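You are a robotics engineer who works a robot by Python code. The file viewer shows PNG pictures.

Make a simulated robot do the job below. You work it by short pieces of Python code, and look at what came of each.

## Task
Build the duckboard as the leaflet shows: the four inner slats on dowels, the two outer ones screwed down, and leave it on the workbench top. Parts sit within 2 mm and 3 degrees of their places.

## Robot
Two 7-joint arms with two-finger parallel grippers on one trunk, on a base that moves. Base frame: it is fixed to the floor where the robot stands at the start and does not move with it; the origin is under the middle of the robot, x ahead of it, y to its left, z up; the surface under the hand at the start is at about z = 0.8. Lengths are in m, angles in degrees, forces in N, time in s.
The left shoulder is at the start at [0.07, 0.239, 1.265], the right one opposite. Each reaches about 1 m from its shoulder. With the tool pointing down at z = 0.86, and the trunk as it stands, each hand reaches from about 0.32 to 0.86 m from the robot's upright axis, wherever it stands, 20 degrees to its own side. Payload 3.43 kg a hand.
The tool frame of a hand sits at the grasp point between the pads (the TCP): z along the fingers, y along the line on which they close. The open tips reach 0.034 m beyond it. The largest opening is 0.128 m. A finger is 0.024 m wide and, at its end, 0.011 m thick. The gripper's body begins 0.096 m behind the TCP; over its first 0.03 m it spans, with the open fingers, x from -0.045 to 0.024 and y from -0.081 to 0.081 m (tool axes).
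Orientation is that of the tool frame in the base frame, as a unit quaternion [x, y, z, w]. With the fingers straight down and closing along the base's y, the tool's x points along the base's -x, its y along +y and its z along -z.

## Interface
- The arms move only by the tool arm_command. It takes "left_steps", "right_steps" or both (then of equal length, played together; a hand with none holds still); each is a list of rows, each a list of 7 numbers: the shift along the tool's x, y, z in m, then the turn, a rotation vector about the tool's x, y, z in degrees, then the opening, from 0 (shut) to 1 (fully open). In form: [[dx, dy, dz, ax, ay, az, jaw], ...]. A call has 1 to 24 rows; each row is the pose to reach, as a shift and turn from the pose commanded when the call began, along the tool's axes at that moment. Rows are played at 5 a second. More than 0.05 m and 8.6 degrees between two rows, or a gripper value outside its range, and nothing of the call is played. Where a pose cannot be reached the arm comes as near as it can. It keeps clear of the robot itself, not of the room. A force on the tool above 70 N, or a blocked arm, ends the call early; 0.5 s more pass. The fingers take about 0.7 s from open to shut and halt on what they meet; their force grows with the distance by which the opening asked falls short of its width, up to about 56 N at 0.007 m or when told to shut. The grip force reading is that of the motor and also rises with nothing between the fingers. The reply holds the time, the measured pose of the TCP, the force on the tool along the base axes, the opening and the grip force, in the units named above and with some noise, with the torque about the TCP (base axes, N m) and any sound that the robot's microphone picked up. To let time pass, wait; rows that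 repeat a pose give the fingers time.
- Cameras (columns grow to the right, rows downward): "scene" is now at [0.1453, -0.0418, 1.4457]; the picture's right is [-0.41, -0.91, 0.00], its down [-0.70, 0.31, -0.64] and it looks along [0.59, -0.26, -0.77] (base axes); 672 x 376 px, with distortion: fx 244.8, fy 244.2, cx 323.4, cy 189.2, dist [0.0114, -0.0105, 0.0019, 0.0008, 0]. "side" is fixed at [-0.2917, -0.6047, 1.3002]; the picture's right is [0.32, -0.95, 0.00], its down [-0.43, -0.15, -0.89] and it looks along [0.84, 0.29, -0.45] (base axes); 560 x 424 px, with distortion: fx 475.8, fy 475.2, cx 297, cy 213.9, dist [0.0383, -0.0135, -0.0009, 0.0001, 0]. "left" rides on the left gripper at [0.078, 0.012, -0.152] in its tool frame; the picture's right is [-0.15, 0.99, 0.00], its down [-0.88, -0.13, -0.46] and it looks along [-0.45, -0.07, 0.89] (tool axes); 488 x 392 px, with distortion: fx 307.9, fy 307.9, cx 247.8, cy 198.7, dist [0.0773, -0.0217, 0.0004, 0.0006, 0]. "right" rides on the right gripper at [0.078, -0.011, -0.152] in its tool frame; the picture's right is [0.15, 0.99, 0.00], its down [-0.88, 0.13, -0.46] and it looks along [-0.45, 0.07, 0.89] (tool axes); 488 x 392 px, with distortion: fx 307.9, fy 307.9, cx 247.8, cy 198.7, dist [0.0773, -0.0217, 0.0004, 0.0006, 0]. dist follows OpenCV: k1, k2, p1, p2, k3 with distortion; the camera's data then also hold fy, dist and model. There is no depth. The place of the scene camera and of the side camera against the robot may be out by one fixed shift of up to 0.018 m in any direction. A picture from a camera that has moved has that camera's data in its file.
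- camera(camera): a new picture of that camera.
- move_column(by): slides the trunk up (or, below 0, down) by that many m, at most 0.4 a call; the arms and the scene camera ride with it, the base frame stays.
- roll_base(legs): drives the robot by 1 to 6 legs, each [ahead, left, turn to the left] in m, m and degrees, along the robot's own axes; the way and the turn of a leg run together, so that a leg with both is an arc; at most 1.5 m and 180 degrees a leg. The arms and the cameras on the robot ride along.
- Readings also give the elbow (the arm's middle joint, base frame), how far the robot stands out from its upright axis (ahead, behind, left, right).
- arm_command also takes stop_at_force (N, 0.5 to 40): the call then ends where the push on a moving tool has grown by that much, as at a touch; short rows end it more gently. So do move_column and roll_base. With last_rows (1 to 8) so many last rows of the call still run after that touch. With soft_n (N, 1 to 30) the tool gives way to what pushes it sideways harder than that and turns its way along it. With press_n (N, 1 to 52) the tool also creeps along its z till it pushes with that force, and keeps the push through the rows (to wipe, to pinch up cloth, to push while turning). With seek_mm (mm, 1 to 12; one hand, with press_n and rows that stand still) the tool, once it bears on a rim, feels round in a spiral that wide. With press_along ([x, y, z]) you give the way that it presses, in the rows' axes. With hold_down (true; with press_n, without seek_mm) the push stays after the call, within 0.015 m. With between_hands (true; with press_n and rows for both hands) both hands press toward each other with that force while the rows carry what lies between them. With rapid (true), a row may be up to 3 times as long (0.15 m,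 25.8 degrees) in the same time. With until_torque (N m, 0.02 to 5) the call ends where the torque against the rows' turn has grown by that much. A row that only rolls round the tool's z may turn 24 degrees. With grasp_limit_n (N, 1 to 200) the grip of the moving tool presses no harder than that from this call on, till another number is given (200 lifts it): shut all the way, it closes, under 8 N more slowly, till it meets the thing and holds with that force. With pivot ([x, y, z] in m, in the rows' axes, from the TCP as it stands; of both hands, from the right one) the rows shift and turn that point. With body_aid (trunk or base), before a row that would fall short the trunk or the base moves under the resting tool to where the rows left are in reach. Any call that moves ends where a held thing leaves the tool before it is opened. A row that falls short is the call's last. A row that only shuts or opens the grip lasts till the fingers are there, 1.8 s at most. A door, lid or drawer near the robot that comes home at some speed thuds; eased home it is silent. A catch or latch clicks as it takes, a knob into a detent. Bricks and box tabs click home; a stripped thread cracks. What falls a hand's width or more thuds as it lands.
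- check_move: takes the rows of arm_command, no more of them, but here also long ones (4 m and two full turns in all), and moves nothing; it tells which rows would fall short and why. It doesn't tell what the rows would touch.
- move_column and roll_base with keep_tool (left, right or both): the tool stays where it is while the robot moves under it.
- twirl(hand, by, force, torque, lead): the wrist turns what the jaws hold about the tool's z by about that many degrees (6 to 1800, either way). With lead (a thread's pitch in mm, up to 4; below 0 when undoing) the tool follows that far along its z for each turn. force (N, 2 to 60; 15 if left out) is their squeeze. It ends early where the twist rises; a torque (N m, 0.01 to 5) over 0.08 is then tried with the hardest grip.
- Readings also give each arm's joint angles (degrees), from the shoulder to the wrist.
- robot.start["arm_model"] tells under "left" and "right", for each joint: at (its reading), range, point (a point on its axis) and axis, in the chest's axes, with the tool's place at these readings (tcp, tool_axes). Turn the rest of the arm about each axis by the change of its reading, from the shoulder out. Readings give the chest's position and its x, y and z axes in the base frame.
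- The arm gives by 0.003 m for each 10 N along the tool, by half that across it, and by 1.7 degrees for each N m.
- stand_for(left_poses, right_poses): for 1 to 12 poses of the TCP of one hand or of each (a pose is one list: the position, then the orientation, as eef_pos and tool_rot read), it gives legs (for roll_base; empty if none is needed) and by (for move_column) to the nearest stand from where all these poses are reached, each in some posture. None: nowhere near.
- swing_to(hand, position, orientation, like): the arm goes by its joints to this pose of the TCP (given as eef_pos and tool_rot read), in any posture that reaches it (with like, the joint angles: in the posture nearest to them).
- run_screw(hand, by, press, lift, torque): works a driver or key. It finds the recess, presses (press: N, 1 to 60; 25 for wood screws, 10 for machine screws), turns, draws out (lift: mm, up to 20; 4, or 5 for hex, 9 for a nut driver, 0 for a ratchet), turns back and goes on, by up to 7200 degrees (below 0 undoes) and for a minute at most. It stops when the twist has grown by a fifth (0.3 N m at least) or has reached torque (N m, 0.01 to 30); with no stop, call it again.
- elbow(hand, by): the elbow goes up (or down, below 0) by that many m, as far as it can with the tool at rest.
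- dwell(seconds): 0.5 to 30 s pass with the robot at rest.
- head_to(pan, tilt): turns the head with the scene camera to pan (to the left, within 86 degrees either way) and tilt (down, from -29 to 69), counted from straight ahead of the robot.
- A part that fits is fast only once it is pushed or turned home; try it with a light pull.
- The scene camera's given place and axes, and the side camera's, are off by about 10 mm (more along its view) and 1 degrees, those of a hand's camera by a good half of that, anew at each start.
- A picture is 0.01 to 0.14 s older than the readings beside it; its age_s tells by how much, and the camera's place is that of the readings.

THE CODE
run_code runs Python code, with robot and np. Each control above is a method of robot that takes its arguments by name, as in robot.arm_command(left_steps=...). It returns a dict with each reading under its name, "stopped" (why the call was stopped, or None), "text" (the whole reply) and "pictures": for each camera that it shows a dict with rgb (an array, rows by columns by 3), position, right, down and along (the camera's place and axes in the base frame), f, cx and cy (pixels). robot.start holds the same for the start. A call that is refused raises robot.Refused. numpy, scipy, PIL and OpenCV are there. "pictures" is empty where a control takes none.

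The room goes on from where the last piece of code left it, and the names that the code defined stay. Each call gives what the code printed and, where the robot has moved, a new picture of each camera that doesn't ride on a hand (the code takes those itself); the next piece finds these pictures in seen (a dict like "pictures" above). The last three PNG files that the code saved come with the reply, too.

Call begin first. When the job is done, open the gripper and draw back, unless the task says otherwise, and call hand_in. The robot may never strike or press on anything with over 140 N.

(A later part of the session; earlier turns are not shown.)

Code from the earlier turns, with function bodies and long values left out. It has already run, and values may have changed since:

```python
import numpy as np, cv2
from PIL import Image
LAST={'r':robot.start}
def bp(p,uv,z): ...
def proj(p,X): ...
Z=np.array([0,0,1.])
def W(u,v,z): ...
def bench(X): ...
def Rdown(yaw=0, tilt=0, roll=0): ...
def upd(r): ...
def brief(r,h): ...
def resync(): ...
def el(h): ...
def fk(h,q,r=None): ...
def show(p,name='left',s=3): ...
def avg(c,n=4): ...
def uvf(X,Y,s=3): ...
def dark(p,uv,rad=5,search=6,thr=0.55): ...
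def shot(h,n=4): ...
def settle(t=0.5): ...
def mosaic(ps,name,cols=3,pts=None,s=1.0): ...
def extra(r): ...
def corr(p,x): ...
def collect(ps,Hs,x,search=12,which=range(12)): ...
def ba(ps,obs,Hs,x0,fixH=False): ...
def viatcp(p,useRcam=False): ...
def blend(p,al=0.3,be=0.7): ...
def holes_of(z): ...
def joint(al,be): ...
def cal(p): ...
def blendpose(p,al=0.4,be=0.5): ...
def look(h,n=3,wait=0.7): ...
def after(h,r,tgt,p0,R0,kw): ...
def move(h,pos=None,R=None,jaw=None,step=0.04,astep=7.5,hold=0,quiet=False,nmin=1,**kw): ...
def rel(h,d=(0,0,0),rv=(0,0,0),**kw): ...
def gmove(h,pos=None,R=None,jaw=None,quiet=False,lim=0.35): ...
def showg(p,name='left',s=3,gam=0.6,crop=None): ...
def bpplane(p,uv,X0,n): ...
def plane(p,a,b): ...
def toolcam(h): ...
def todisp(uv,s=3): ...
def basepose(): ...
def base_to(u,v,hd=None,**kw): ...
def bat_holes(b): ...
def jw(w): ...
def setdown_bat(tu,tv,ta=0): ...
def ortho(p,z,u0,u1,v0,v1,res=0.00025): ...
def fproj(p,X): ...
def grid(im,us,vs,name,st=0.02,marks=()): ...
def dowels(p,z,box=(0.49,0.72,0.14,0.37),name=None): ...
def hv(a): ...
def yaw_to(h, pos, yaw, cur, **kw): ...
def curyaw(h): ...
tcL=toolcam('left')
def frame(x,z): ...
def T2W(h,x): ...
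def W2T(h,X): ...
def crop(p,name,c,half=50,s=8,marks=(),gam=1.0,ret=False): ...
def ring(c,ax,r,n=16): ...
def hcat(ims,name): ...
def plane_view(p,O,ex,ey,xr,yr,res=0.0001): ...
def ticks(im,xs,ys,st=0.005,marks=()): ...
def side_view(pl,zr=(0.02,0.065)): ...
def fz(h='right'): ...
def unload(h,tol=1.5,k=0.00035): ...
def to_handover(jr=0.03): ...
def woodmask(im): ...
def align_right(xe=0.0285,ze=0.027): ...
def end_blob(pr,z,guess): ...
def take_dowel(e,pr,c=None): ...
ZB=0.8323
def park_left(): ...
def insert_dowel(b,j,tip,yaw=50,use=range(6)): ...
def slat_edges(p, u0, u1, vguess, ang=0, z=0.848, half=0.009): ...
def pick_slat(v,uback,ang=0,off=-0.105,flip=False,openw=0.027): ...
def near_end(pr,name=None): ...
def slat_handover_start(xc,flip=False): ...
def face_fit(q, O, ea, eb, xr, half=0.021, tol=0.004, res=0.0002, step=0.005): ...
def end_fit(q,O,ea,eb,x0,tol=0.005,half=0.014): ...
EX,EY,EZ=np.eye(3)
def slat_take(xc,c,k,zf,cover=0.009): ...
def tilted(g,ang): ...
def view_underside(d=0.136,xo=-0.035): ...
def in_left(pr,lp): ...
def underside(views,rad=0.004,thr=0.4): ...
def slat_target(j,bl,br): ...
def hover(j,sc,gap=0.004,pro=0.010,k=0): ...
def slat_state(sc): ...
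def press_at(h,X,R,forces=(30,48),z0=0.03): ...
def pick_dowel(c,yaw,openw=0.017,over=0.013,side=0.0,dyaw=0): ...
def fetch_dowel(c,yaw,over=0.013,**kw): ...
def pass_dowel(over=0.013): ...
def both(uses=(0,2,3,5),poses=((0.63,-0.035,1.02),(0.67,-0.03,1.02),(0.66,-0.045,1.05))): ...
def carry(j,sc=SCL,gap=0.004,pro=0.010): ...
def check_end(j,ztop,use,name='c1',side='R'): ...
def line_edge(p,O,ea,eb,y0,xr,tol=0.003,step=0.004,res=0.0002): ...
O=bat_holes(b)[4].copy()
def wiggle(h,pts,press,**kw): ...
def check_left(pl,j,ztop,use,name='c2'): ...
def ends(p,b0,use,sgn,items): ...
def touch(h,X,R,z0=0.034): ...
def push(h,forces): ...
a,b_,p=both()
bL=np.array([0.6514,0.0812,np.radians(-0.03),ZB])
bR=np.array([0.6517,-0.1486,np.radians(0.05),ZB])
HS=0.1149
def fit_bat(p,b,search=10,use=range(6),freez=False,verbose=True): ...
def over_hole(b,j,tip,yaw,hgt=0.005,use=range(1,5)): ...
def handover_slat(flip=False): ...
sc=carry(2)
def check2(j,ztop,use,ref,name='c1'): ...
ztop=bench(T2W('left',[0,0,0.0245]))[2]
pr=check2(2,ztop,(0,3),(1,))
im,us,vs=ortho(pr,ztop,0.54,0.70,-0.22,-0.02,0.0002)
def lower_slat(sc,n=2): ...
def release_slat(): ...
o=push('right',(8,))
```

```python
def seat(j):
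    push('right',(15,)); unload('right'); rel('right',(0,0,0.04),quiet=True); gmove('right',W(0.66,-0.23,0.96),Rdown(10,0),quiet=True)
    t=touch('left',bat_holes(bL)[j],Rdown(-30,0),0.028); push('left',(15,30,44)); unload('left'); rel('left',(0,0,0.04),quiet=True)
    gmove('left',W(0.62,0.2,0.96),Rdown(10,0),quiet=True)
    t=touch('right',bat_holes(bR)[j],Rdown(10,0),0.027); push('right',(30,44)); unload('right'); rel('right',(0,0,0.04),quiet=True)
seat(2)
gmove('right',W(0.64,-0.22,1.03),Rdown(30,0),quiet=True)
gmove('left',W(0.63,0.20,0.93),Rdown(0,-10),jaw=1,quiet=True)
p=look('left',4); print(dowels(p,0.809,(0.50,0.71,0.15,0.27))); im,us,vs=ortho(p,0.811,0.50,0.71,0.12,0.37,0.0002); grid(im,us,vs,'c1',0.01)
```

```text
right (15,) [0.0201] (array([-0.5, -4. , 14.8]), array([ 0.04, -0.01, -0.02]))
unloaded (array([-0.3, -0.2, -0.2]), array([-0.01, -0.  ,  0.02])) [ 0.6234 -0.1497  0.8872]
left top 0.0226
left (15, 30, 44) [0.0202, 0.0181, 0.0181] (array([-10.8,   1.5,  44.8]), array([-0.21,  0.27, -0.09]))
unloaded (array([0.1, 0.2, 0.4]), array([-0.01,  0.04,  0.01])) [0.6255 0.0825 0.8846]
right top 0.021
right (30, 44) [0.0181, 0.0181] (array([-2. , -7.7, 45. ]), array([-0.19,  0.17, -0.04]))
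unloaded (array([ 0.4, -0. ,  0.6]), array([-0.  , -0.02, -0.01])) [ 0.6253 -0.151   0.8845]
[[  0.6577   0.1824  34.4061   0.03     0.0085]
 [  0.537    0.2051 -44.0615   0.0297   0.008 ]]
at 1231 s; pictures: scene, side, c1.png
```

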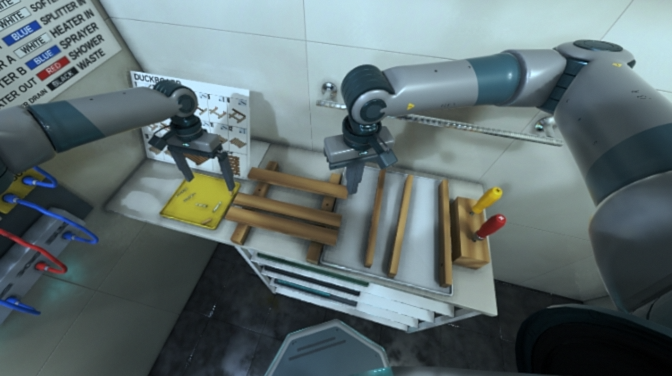

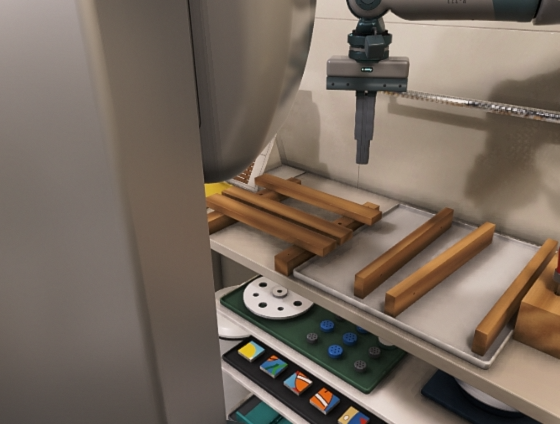

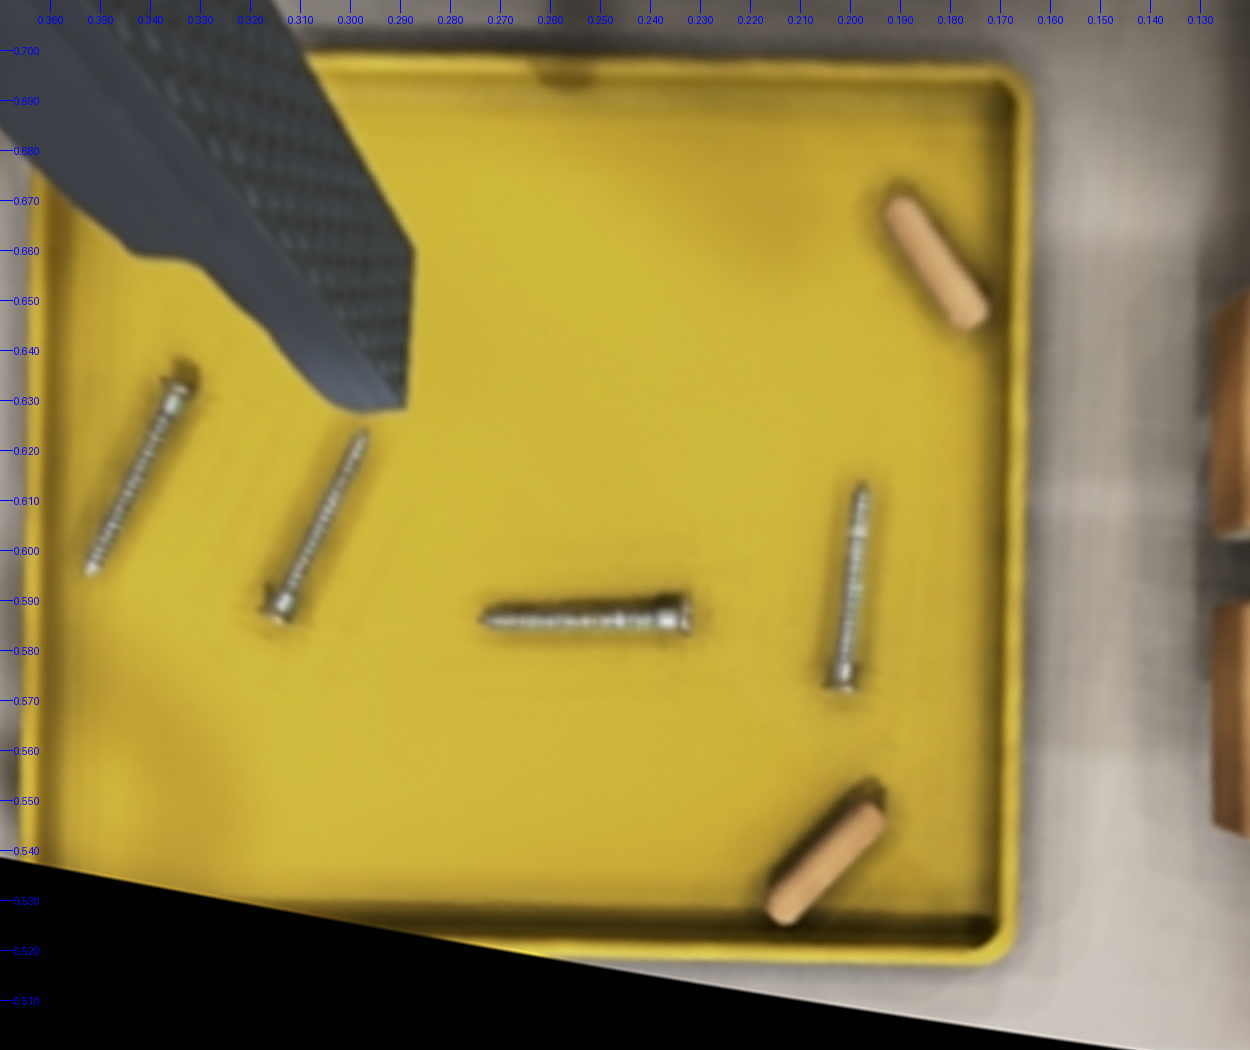

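```python
tip=fetch_dowel((0.537,0.2051),-44,openw=0.0135); print(tip)
park_left()
```

```text
t=1234.3 left uvz=[0.611  0.2505 0.9502] F=[0.4 0.6 0. ] T=[ 0.01 -0.02  0.01] w=0.0403 g=0.1 stop=None
  elbow [0.2917 0.3187 1.2919] [81.5, 35.3, -101.3, 82.1, 84.9, -73.1, -25.7]
[  0.5386   0.2039 -44.4559   0.0299   0.0076]
touch at 0.8402
t=1244.6 left uvz=[0.5498 0.195  0.8904] F=[-0.9  0.2  0.1] T=[-0.01  0.03 -0.03] w=0.0062 g=32.7 stop=None
t=1258.7 left uvz=[0.5999 0.1492 0.9594] F=[ 0.4  0.6 -0.1] T=[-0.02  0.02 -0.05] w=0.0062 g=32.7 stop=None
  elbow [0.3055 0.3043 1.2547] [75.1, 32.8, -91.4, 95.0, 76.3, -81.8, 148.6]
t=1262.8 left uvz=[ 0.6072 -0.0522  0.9692] F=[-0.3 -0.1  0.4] T=[ 0.   -0.02  0.04] w=0.0062 g=33.6 stop=None
  elbow [0.2383 0.2874 1.1415] [54.2, 35.4, -76.4, 105.2, 90.0, -46.8, 139.2]
predicted end [-0.0005  0.0016  0.0375]
end [-0.0023  0.0019  0.0375]
end in the jaws [ 0.0006 -0.0008  0.0225]
t=1268.8 right uvz=[ 0.6308 -0.0987  0.9928] F=[ 0.8 -1.2  0.4] T=[-0.08  0.02 -0.03] w=0.0060 g=43.2 stop=None
left cam in right tool [ 0.0153  0.1987 -0.0244]
[0.001  0.     0.0525]
t=1280.2 left uvz=[0.5789 0.3002 0.9802] F=[-0.3 -0.5 -0.3] T=[0.03 0.01 0.01] w=0.0405 g=0.1 stop=None
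  elbow [0.2427 0.336  1.2797] [78.0, 42.2, -90.8, 83.9, 81.9, -80.1, 72.7]
at 1280 s; pictures: scene, side, c3.png, c1.png
```

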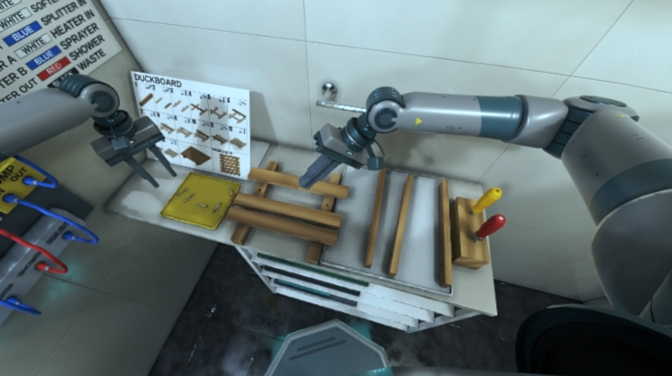

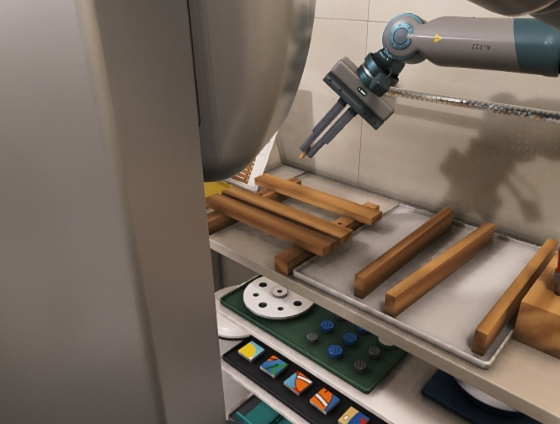

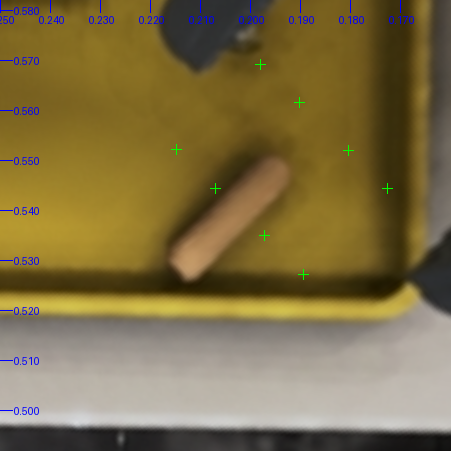

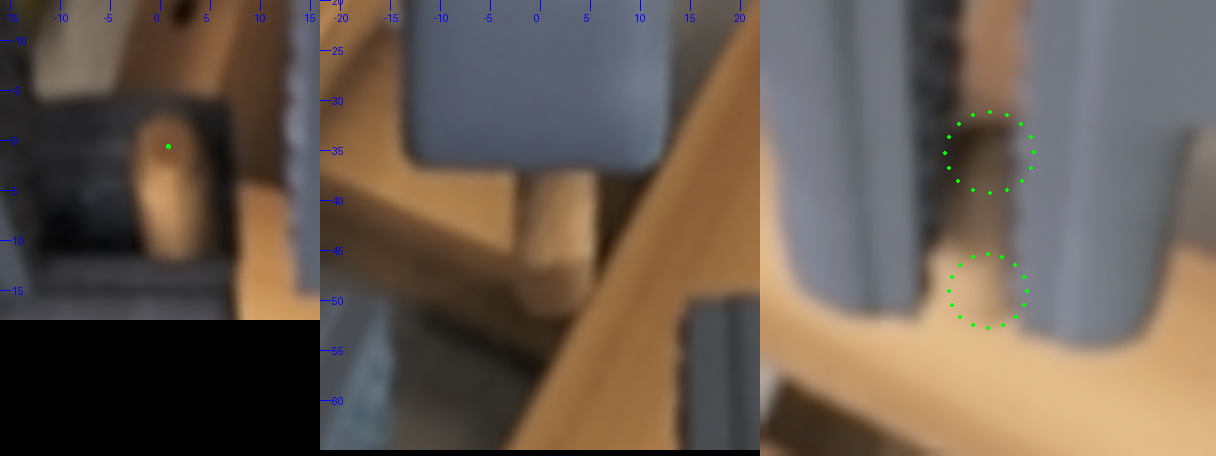

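```python
def over_hole(b,j,tip,yaw,hgt=0.005,use=range(1,5)):
    R=Rdown(yaw,0); h=bat_holes(b)[j]
    gmove('right',h+Z*0.026-R.apply(tip)+hv(yaw)*0.012,R,quiet=True)
    pr=look('right'); bb=fit_bat(pr,b,4,[j]); fit_bat(pr,b,4,use)
    assert bb is not None; h=bat_holes(bb)[j]
    move('right',h+Z*0.022-R.apply(tip),R,quiet=True,step=0.01)
    move('right',h+Z*hgt-R.apply(tip),R,quiet=True,step=0.01)
    return bb,pr
r=upd(robot.elbow(hand='left',by=0.08)); el('left'); resync()
ok,b=insert_dowel(bR,3,np.array([0.001,0,0.0523]),yaw=45,use=(0,5)); print(ok); assert ok
tip=fetch_dowel((0.6577,0.1824),34.4,openw=0.013,side=0.0008); print(tip)
park_left()
```

```text
elbow [0.2722 0.3342 1.367 ] [94.3, 38.4, -120.1, 83.6, 96.8, -63.0, 72.9]
bat u 0.6509 v -0.1481 ang 0.05 z 0.8323 [3] [0.]
bat u 0.6504 v -0.1483 ang 0.05 z 0.8323 [5] [0.]
tip depth at 4 N 0.0052
depth at 24 N 0.014 (array([ 0.7, -5.3, 19.4]), array([-0.11,  0.03, -0.05]))
unloaded (array([-0. ,  0.5,  2.2]), array([ 0.04, -0.  ,  0.  ])) [ 0.6798 -0.1485  0.8701]
bat u 0.6502 v -0.1494 ang -0.11 z 0.8323 [0, 5] [0.02 0.03]
dowel top 0.0211
44 top 0.01 (array([-3.1, -8.3, 42.9]), array([-0.25,  0.09, -0.01])) None
50 top 0.0097 (array([-3.7, -9.6, 51.7]), array([-0.28,  0.07,  0.02])) None
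unloaded (array([-0.4, -0.5,  0.4]), array([ 0.01, -0.02,  0.02])) [ 0.6761 -0.1528  0.8763]
True
[ 0.6585  0.1839 34.9519  0.0306  0.008 ]
touch at 0.839
t=1324.0 left uvz=[0.6707 0.1924 0.8904] F=[-0.4  0.3  0.1] T=[-0.07  0.    0.02] w=0.0064 g=28.6 stop=None
t=1332.8 left uvz=[0.5983 0.1489 0.9605] F=[0.5 0.3 0.2] T=[ 0.04  0.01 -0.02] w=0.0064 g=29.2 stop=None
  elbow [0.3373 0.2964 1.3579] [92.4, 28.6, -119.4, 95.1, 89.1, -61.5, 151.5]
t=1336.0 left uvz=[ 0.6066 -0.0523  0.9703] F=[ 0.1 -0.5  0.4] T=[-0.01 -0.02 -0.03] w=0.0064 g=28.6 stop=None
  elbow [0.2758 0.309  1.2328] [71.2, 35.3, -101.3, 104.7, 102.1, -29.4, 136.1]
predicted end [ 0.0001 -0.0002  0.0379]
end None
Traceback (most recent call last):
  File "code85", line 12, in <module>
    tip=fetch_dowel((0.6577,0.1824),34.4,openw=0.013,side=0.0008); print(tip)
  File "code63", line 21, in fetch_dowel
    return pass_dowel(over)
  File "code63", line 25, in pass_dowel
    c2=take_dowel(e,pr)
  File "code48", line 16, in take_dowel
    print('end',c); assert c is not None
                           ^^^^^^^^^^^^^
AssertionError
at 1339 s; pictures: scene, side, c3.png
```

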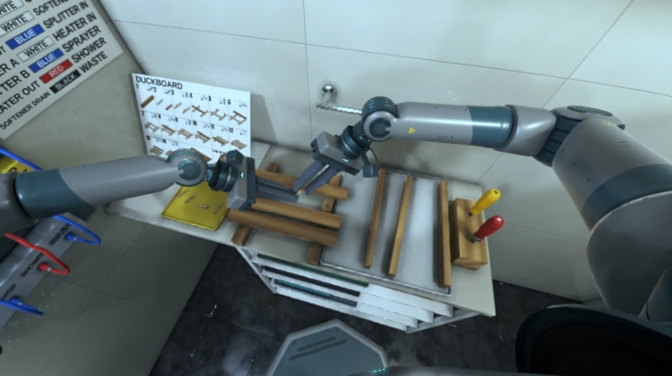

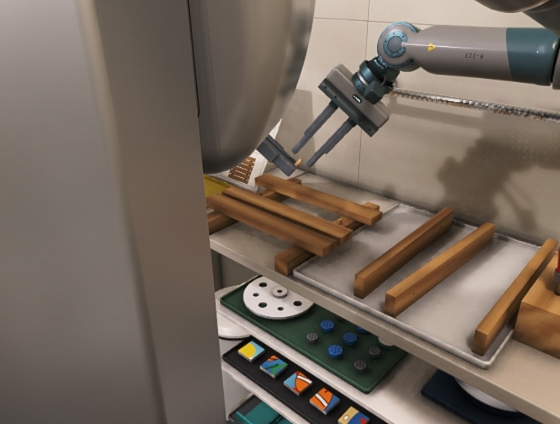

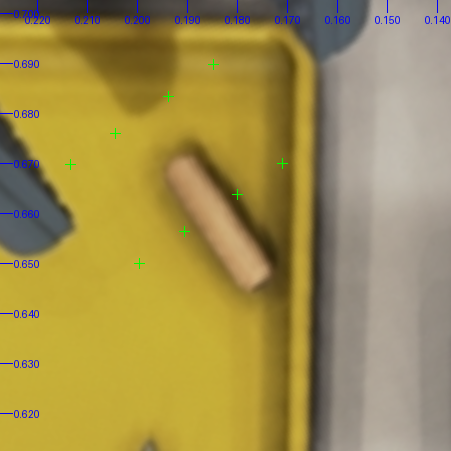

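```python
pl=look('left'); pr=look('right',wait=0); e=W2T('right',T2W('left',[0.0285,0,0.0275])); print(e)
c,I0=end_blob(pr,e[2],e); print(c)
I1,_=crop(pl,None,proj(tcL,[0.01,0,0.03]),40,5,ret=True); hcat([I0.resize((640,640)),I1],'c1')
```

```text
[ 0.0002 -0.0002  0.0379]
None
at 1339 s; pictures: scene, side, c1.png
```

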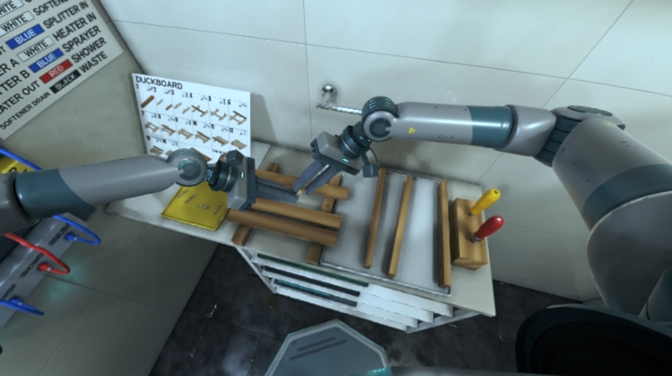

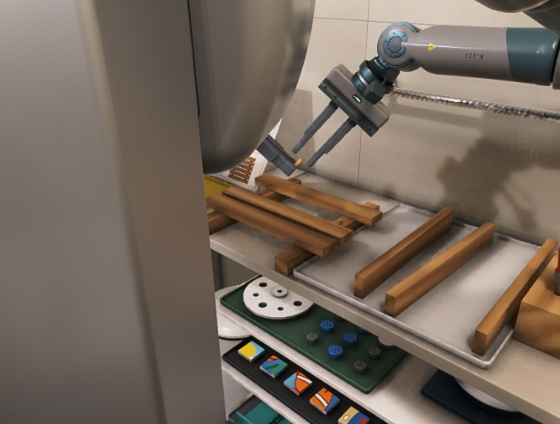

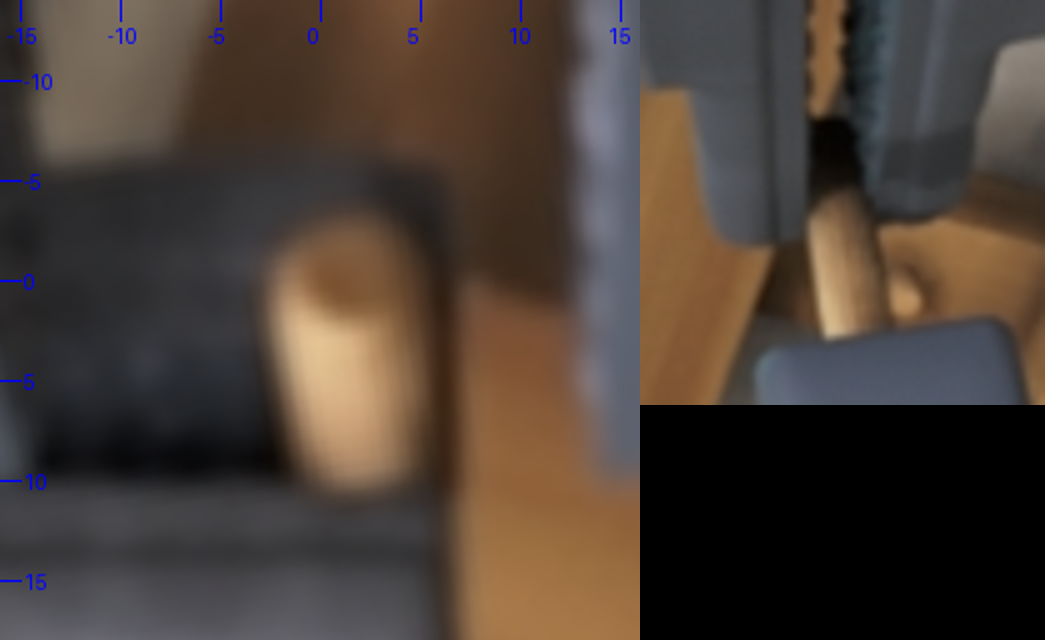

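```python
c2=take_dowel(e,pr,np.array([-0.0005,-0.0014,e[2]]))
move('right',T2W('right',[0,0,-0.03]),quiet=True); park_left()
```

```text
end [-0.0005 -0.0014  0.0379]
end in the jaws None
t=1342.5 right uvz=[ 0.629  -0.1025  0.9917] F=[-0.8  0.8 -0.2] T=[-0.02 -0.01 -0.01] w=0.0064 g=44.0 stop=None
left cam in right tool [ 0.0165  0.1993 -0.0249]
t=1353.6 left uvz=[0.5796 0.2999 0.9806] F=[-0.1  0.  -0.6] T=[0.01 0.01 0.01] w=0.0404 g=0.1 stop=None
  elbow [0.2649 0.3356 1.3483] [88.8, 39.8, -112.2, 82.9, 91.8, -66.7, 73.0]
at 1354 s; pictures: scene, side, c1.png
```

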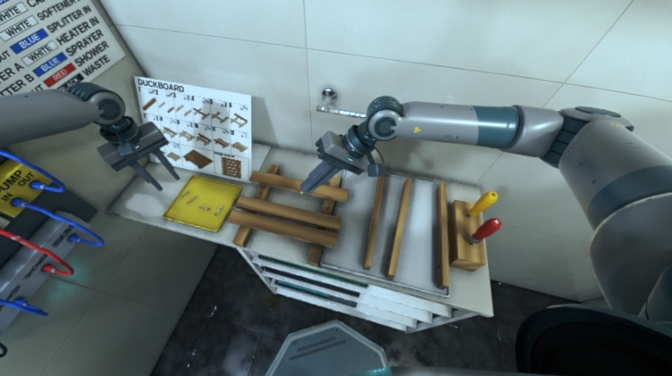

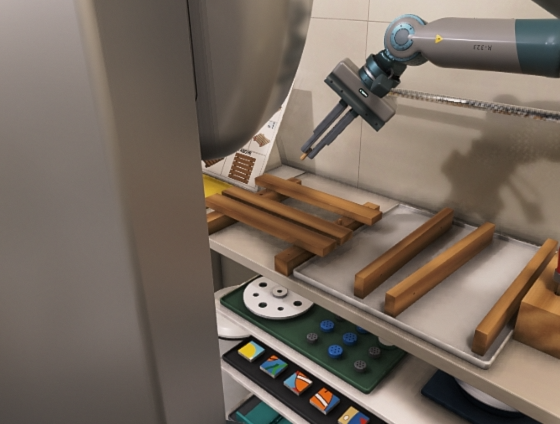

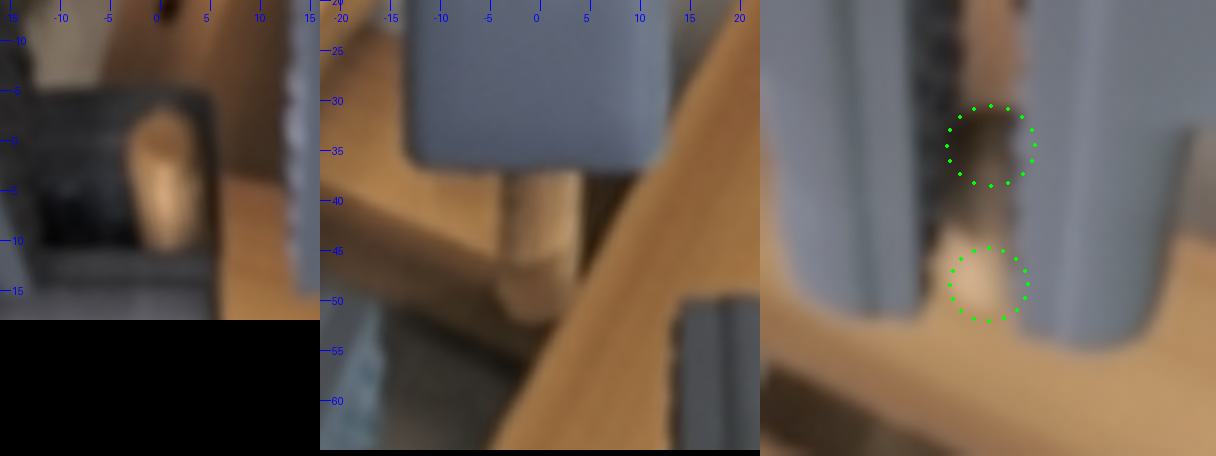

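```python
ok,b=insert_dowel(bL,3,np.array([-0.0005,0,0.0525]),yaw=45,use=(0,5)); print(ok); assert ok
gmove('right',W(0.62,-0.2,0.96),Rdown(0,0),quiet=True)
print(LAST['r']['chest position'])
yaw_to('right',W(0.60,-0.30,0.95),-180,curyaw('right'),jaw=jw(0.05))
assert gmove('right',W(0.567,-0.47,0.915),Rdown(-180,0))
assert gmove('right',W(0.567,-0.5055,0.912),Rdown(-180,0))
p=look('right'); show(p,'c1',2)
O,a=slat_edges(p,0.53,0.65,-0.5060,0); print(bench(O),a)
im,us,vs=ortho(p,0.848,0.50,0.67,-0.56,-0.46,0.0002); grid(im,us,vs,'c2',0.01)
```

```text
too few holes []
bat u 0.6488 v 0.0811 ang -0.03 z 0.8323 [5] [0.]
Traceback (most recent call last):
  File "code88", line 2, in <module>
    ok,b=insert_dowel(bL,3,np.array([-0.0005,0,0.0525]),yaw=45,use=(0,5)); print(ok); assert ok
         ~~~~~~~~~~~~^^^^^^^^^^^^^^^^^^^^^^^^^^^^^^^^^^^^^^^^^^^^^^^^^^^^
  File "code49", line 9, in insert_dowel
    b,pr=over_hole(b,j,tip,yaw,use=use)
         ~~~~~~~~~^^^^^^^^^^^^^^^^^^^^^
  File "code85", line 6, in over_hole
    assert bb is not None; h=bat_holes(bb)[j]
           ^^^^^^^^^^^^^^
AssertionError
at 1357 s; pictures: scene, side
```

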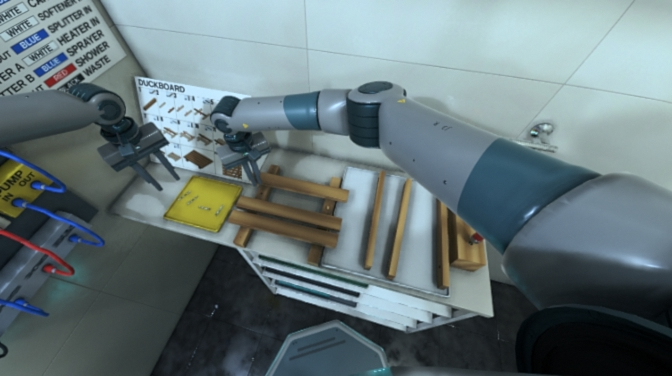

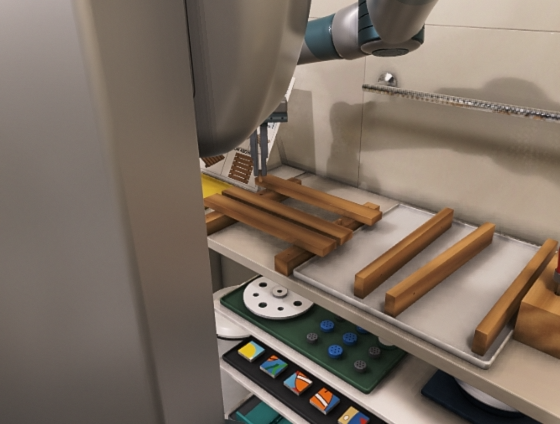

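```python
pr=look('right'); h=bat_holes(bL)[3]
I1,cv1=crop(pr,None,proj(pr,h),30,8,proj(pr,ring(h,Z,0.004)),ret=True,gam=0.7)
hcat([I1,Image.fromarray(pr['rgb'][::-1,::-1]).resize((976,784),Image.BICUBIC)],'c1')
for thr in (0.45,0.35):
    d=dark(pr,proj(pr,h),0.004*308/np.linalg.norm(h-pr['position']),6,thr); print(None if d is None else bench(bp(pr,d,ZB)-h))
```

```text
[-0.0029  0.      0.    ]
[-0.0029  0.      0.    ]
at 1358 s; pictures: scene, side, c1.png
```

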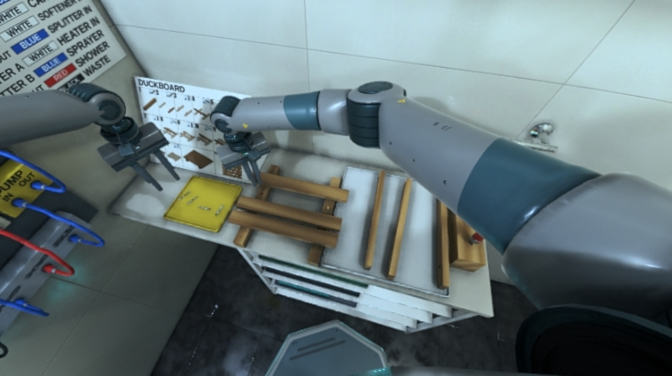

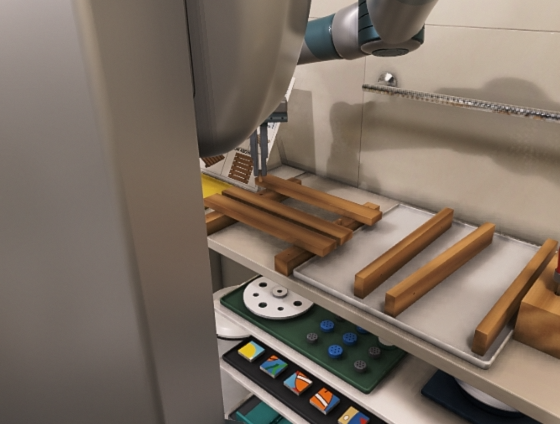

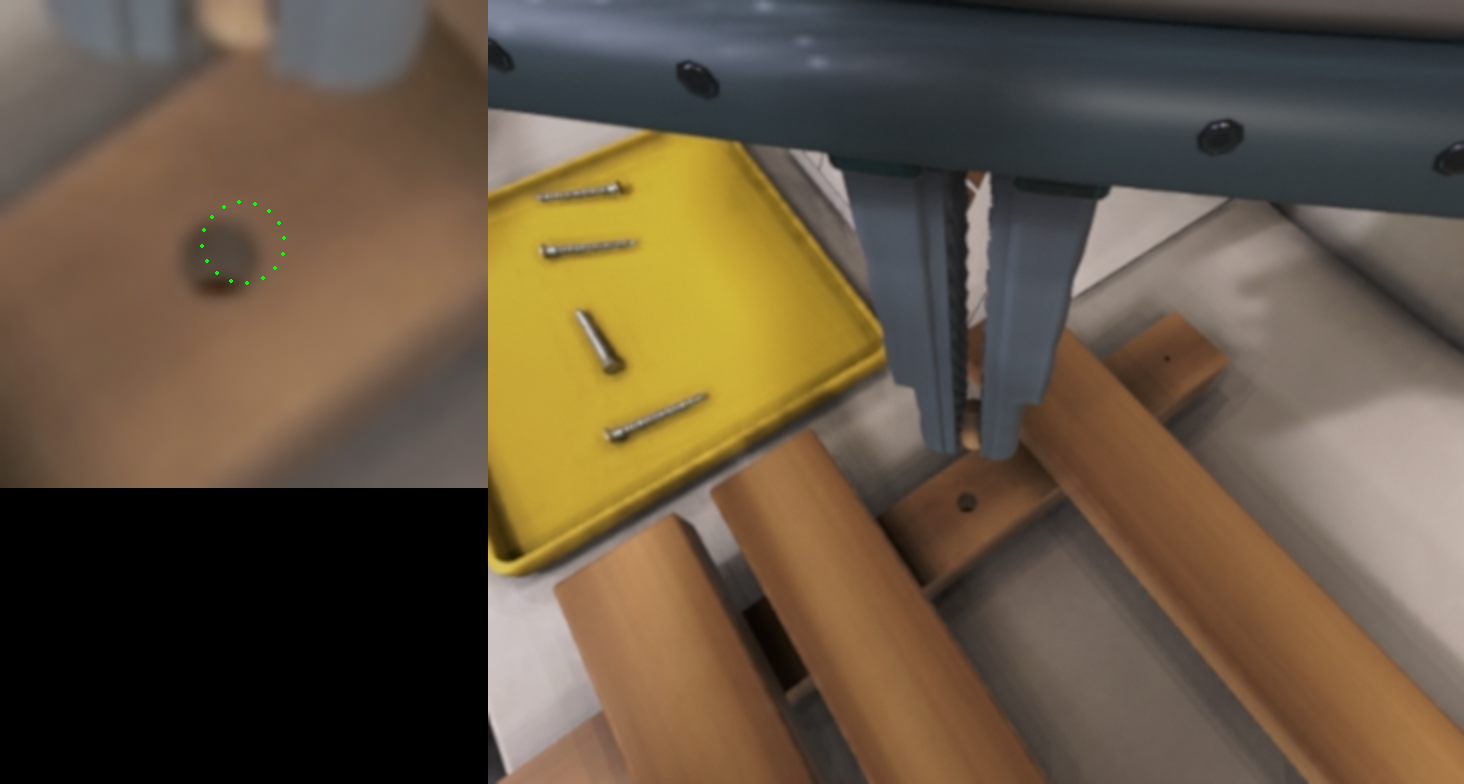

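```python
_dark=dark
def dark(p,uv,rad=5,search=6,thr=0.55): return _dark(p,uv,rad,search,min(thr,0.35))
bL=np.array([0.6492,0.0811,np.radians(-0.03),ZB]); bR=np.array([0.6508,-0.1488,np.radians(0.0),ZB])
ok,b=insert_dowel(bL,3,np.array([-0.0005,0,0.0525]),yaw=45,use=(0,5)); print(ok); assert ok
gmove('right',W(0.62,-0.2,0.96),Rdown(0,0),quiet=True)
print(LAST['r']['chest position'])
yaw_to('right',W(0.60,-0.30,0.95),-180,curyaw('right'),jaw=jw(0.05))
assert gmove('right',W(0.567,-0.47,0.915),Rdown(-180,0))
assert gmove('right',W(0.567,-0.5055,0.912),Rdown(-180,0))
p=look('right'); show(p,'c1',2)
O,a=slat_edges(p,0.53,0.65,-0.5060,0); print(bench(O),a)
im,us,vs=ortho(p,0.848,0.50,0.67,-0.56,-0.46,0.0002); grid(im,us,vs,'c2',0.01)
```

```text
bat u 0.6488 v 0.0806 ang -0.03 z 0.8323 [3] [0.]
bat u 0.6484 v 0.0803 ang -0.03 z 0.8323 [5] [0.]
tip depth at 4 N 0.004
depth at 24 N 0.0131 (array([-1.4, -2. , 19.2]), array([-0.09,  0.03,  0.04]))
unloaded (array([-0.3,  0.1,  0.8]), array([-0.01, -0.04,  0.01])) [0.6761 0.0796 0.8715]
bat u 0.6490 v 0.0797 ang -0.21 z 0.8323 [0, 5] [0.17 0.35]
dowel top 0.0198
44 top 0.009 (array([ -3.2, -10.4,  43. ]), array([-0.39,  0.08,  0.  ])) None
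50 top 0.0085 (array([ -3.5, -10.9,  50.3]), array([-0.43,  0.1 , -0.02])) None
unloaded (array([ 0.4, -0.2,  0.6]), array([ 0.  ,  0.02, -0.01])) [0.6772 0.079  0.8751]
True
[0.0286, -0.3298, 1.3694]
t=1394.9 right uvz=[ 0.5992 -0.3     0.9513] F=[-0.3 -0.7 -0.8] T=[-0.06  0.03  0.  ] w=0.0498 g=0.0 stop=None
  elbow [ 0.6606 -0.635   1.1528] [41.0, 49.8, -66.4, 134.9, -123.1, 98.8, 105.7]
t=1396.5 right uvz=[ 0.567  -0.4696  0.9159] F=[-0.4  0.5 -0.4] T=[ 0.01  0.01 -0.01] w=0.0498 g=0.0 stop=None
  elbow [ 0.5889 -0.7911  1.2576] [25.0, 76.4, -69.1, 142.1, -132.9, 75.7, 98.2]
t=1398.0 right uvz=[ 0.567  -0.5042  0.9121] F=[-1.  -0.2  0.2] T=[ 0.    0.   -0.01] w=0.0498 g=0.0 stop=None
  elbow [ 0.5751 -0.8132  1.2935] [22.0, 82.1, -69.8, 141.3, -134.3, 68.8, 96.0]
edges 20 0.0176 0.0003
[ 0.59   -0.5059  0.848 ] 0.17954637451165584
at 1399 s; pictures: scene, side, c1.png, c2.png
```

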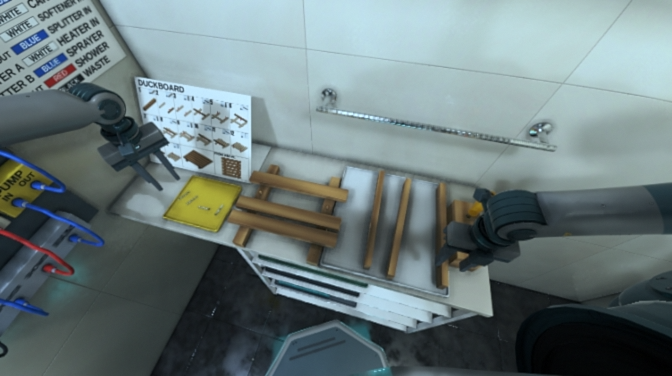

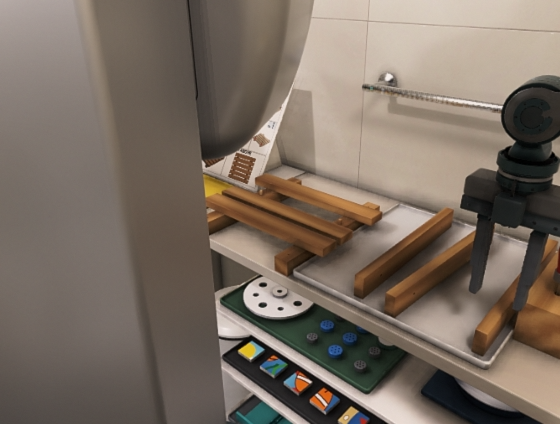

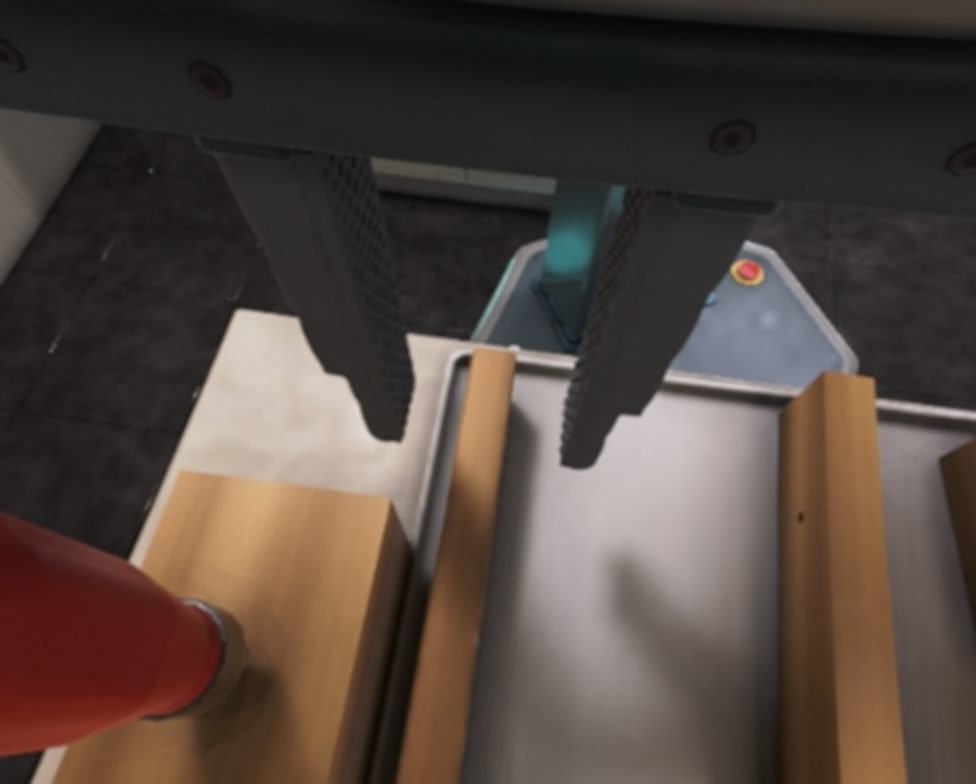

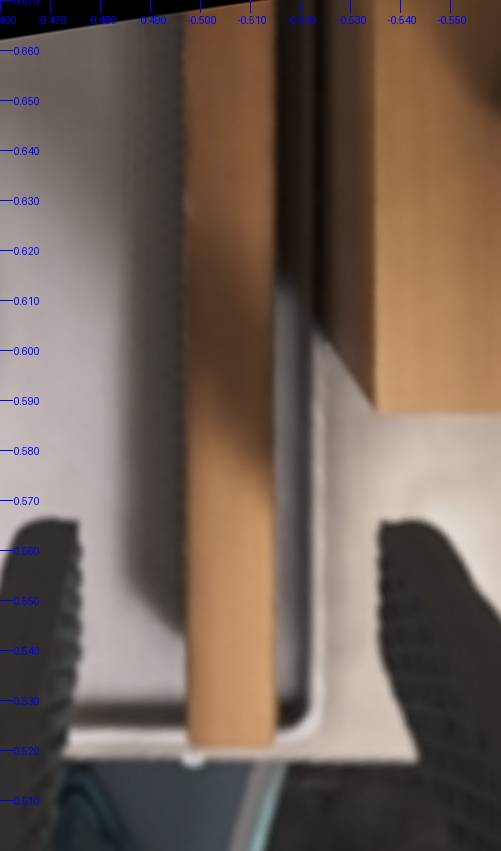

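```python
g_=W(0.570,-0.5059,0.848)
move('right',g_+Z*0.042,Rdown(-180+0.1,0),jaw=jw(0.026),hold=2,quiet=True)
r=move('right',g_+Z*0.014,step=0.003,stop_at_force=4); assert not r['stopped']
r=move('right',jaw=0,hold=3,grasp_limit_n=200)
rel('right',(0,0,0.055),step=0.012)
cen=np.array([0.1197,0,0.035])
assert gmove('right',W(0.575,-0.40,0.92),None,quiet=True)
assert gmove('right',W(0.56,-0.27,0.94),None)
for yaw,C in [(-150,(0.675,-0.25)),(-120,(0.665,-0.23)),(-90,(0.65,-0.21)),(-60,(0.63,-0.19)),(-30,(0.61,-0.17)),(0,(0.59,-0.15))]:
    R=Rdown(yaw,0); assert gmove('right',W(C[0],C[1],0.92)-R.apply(cen),R,quiet=True)
brief(LAST['r'],'right'); el('right')
```

```text
t=1401.9 right uvz=[ 0.5711 -0.5083  0.86  ] F=[-0.6  0.2  0.4] T=[ 0.03  0.01 -0.03] w=0.0258 g=0.1 stop=None
t=1403.0 right uvz=[ 0.5712 -0.5084  0.8599] F=[ 1.3  0.1 -0.5] T=[ 0.08 -0.03  0.16] w=0.0175 g=55.4 stop=None
t=1404.8 right uvz=[ 0.5703 -0.5095  0.9166] F=[ 0.6 -0.4 -2. ] T=[ 0.07  0.17 -0.02] w=0.0174 g=55.8 stop=None
t=1408.3 right uvz=[ 0.5613 -0.2713  0.9397] F=[ 0.6  0.3 -2.5] T=[0.09 0.17 0.02] w=0.0174 g=56.2 stop=None
  elbow [ 0.6531 -0.5907  1.1228] [39.5, 42.7, -68.9, 135.8, -127.2, 103.2, 111.6]
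t=1419.0 right uvz=[ 0.7081 -0.1498  0.9558] F=[-0.3 -0.1 -1.2] T=[-0.08 -0.19  0.  ] w=0.0174 g=55.6 stop=None
  elbow [ 0.7306 -0.4909  1.2327] [68.3, 35.0, -86.9, 105.0, -109.7, 85.3, -79.7]
at 1419 s; pictures: scene, side
```

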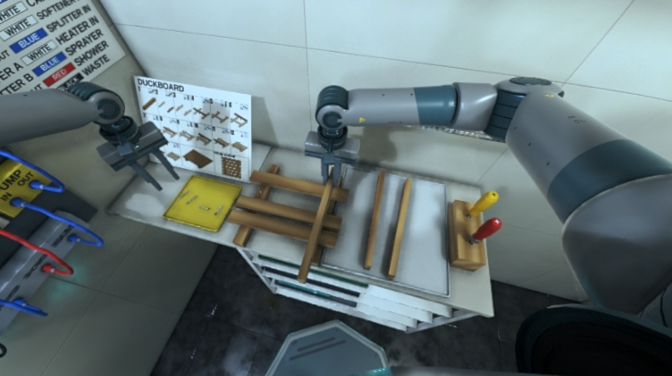

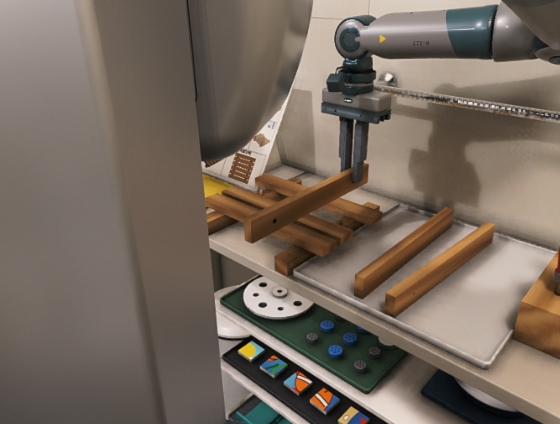

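```python
SA0=hv(5); SG0=hv(5-90); SC0=W(0.59,-0.10,0.97)
Rr=frame(-SA0,(-SG0-Z)); Rl=frame(-SA0,(SG0-Z))
assert gmove('right',SC0-Rr.apply(cen),Rr)
yaw_to('left',W(0.59,0.20,1.0),5,curyaw('left'),jaw=jw(0.062))
assert gmove('left',SC0-Rl.apply([0,0,0.034+0.009+0.03]),Rl)
pl=look('left'); pr=look('right',wait=0)
cn=W2T('left',T2W('right',cen)); print('predicted centre',cn)
q=dict(tcL,rgb=pl['rgb']); zf=cn[2]-0.009
c,k,w,I=face_fit(q,EZ*zf,EX,EY,(-0.18,0.09),tol=0.006); xf=end_fit(q,EZ*zf+EY*0.008,EX,EY,cn[0]-0.169,half=0.007); print('far end',xf)
I.rotate(90,expand=True).save('c1.png'); hcat([Image.fromarray(x['rgb'][::-1,::-1]).resize((732,588),Image.BICUBIC) for x in (pl,pr)],'c2')
```

```text
t=1420.9 right uvz=[ 0.7133 -0.1166  0.9954] F=[ 0.3  0.4 -2. ] T=[-0.13 -0.19 -0.04] w=0.0174 g=56.1 stop=None
  elbow [ 0.6913 -0.6164  1.2035] [53.8, 50.6, -75.2, 112.6, -110.4, 40.8, -98.0]
t=1425.2 left uvz=[0.5901 0.1985 1.0012] F=[ 0.5 -0.4  0.3] T=[-0.02  0.03  0.01] w=0.0625 g=0.0 stop=None
  elbow [0.293  0.3212 1.3589] [89.9, 35.3, -110.6, 94.1, 87.7, -69.4, 34.2]
t=1429.6 left uvz=[ 0.5849 -0.0493  1.0219] F=[-0.3 -0.1  0.6] T=[ 0.01  0.02 -0.02] w=0.0625 g=0.0 stop=None
  elbow [0.2994 0.3059 1.2676] [75.3, 33.2, -96.7, 101.8, 114.0, -50.5, 27.6]
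predicted centre [-0.0011 -0.001   0.0725]
edges: n 30 39 offset 0.0002 ang 0.61/0.65 width 0.0415
far end -0.17023276326727207
at 1430 s; pictures: scene, side, c1.png, c2.png
```

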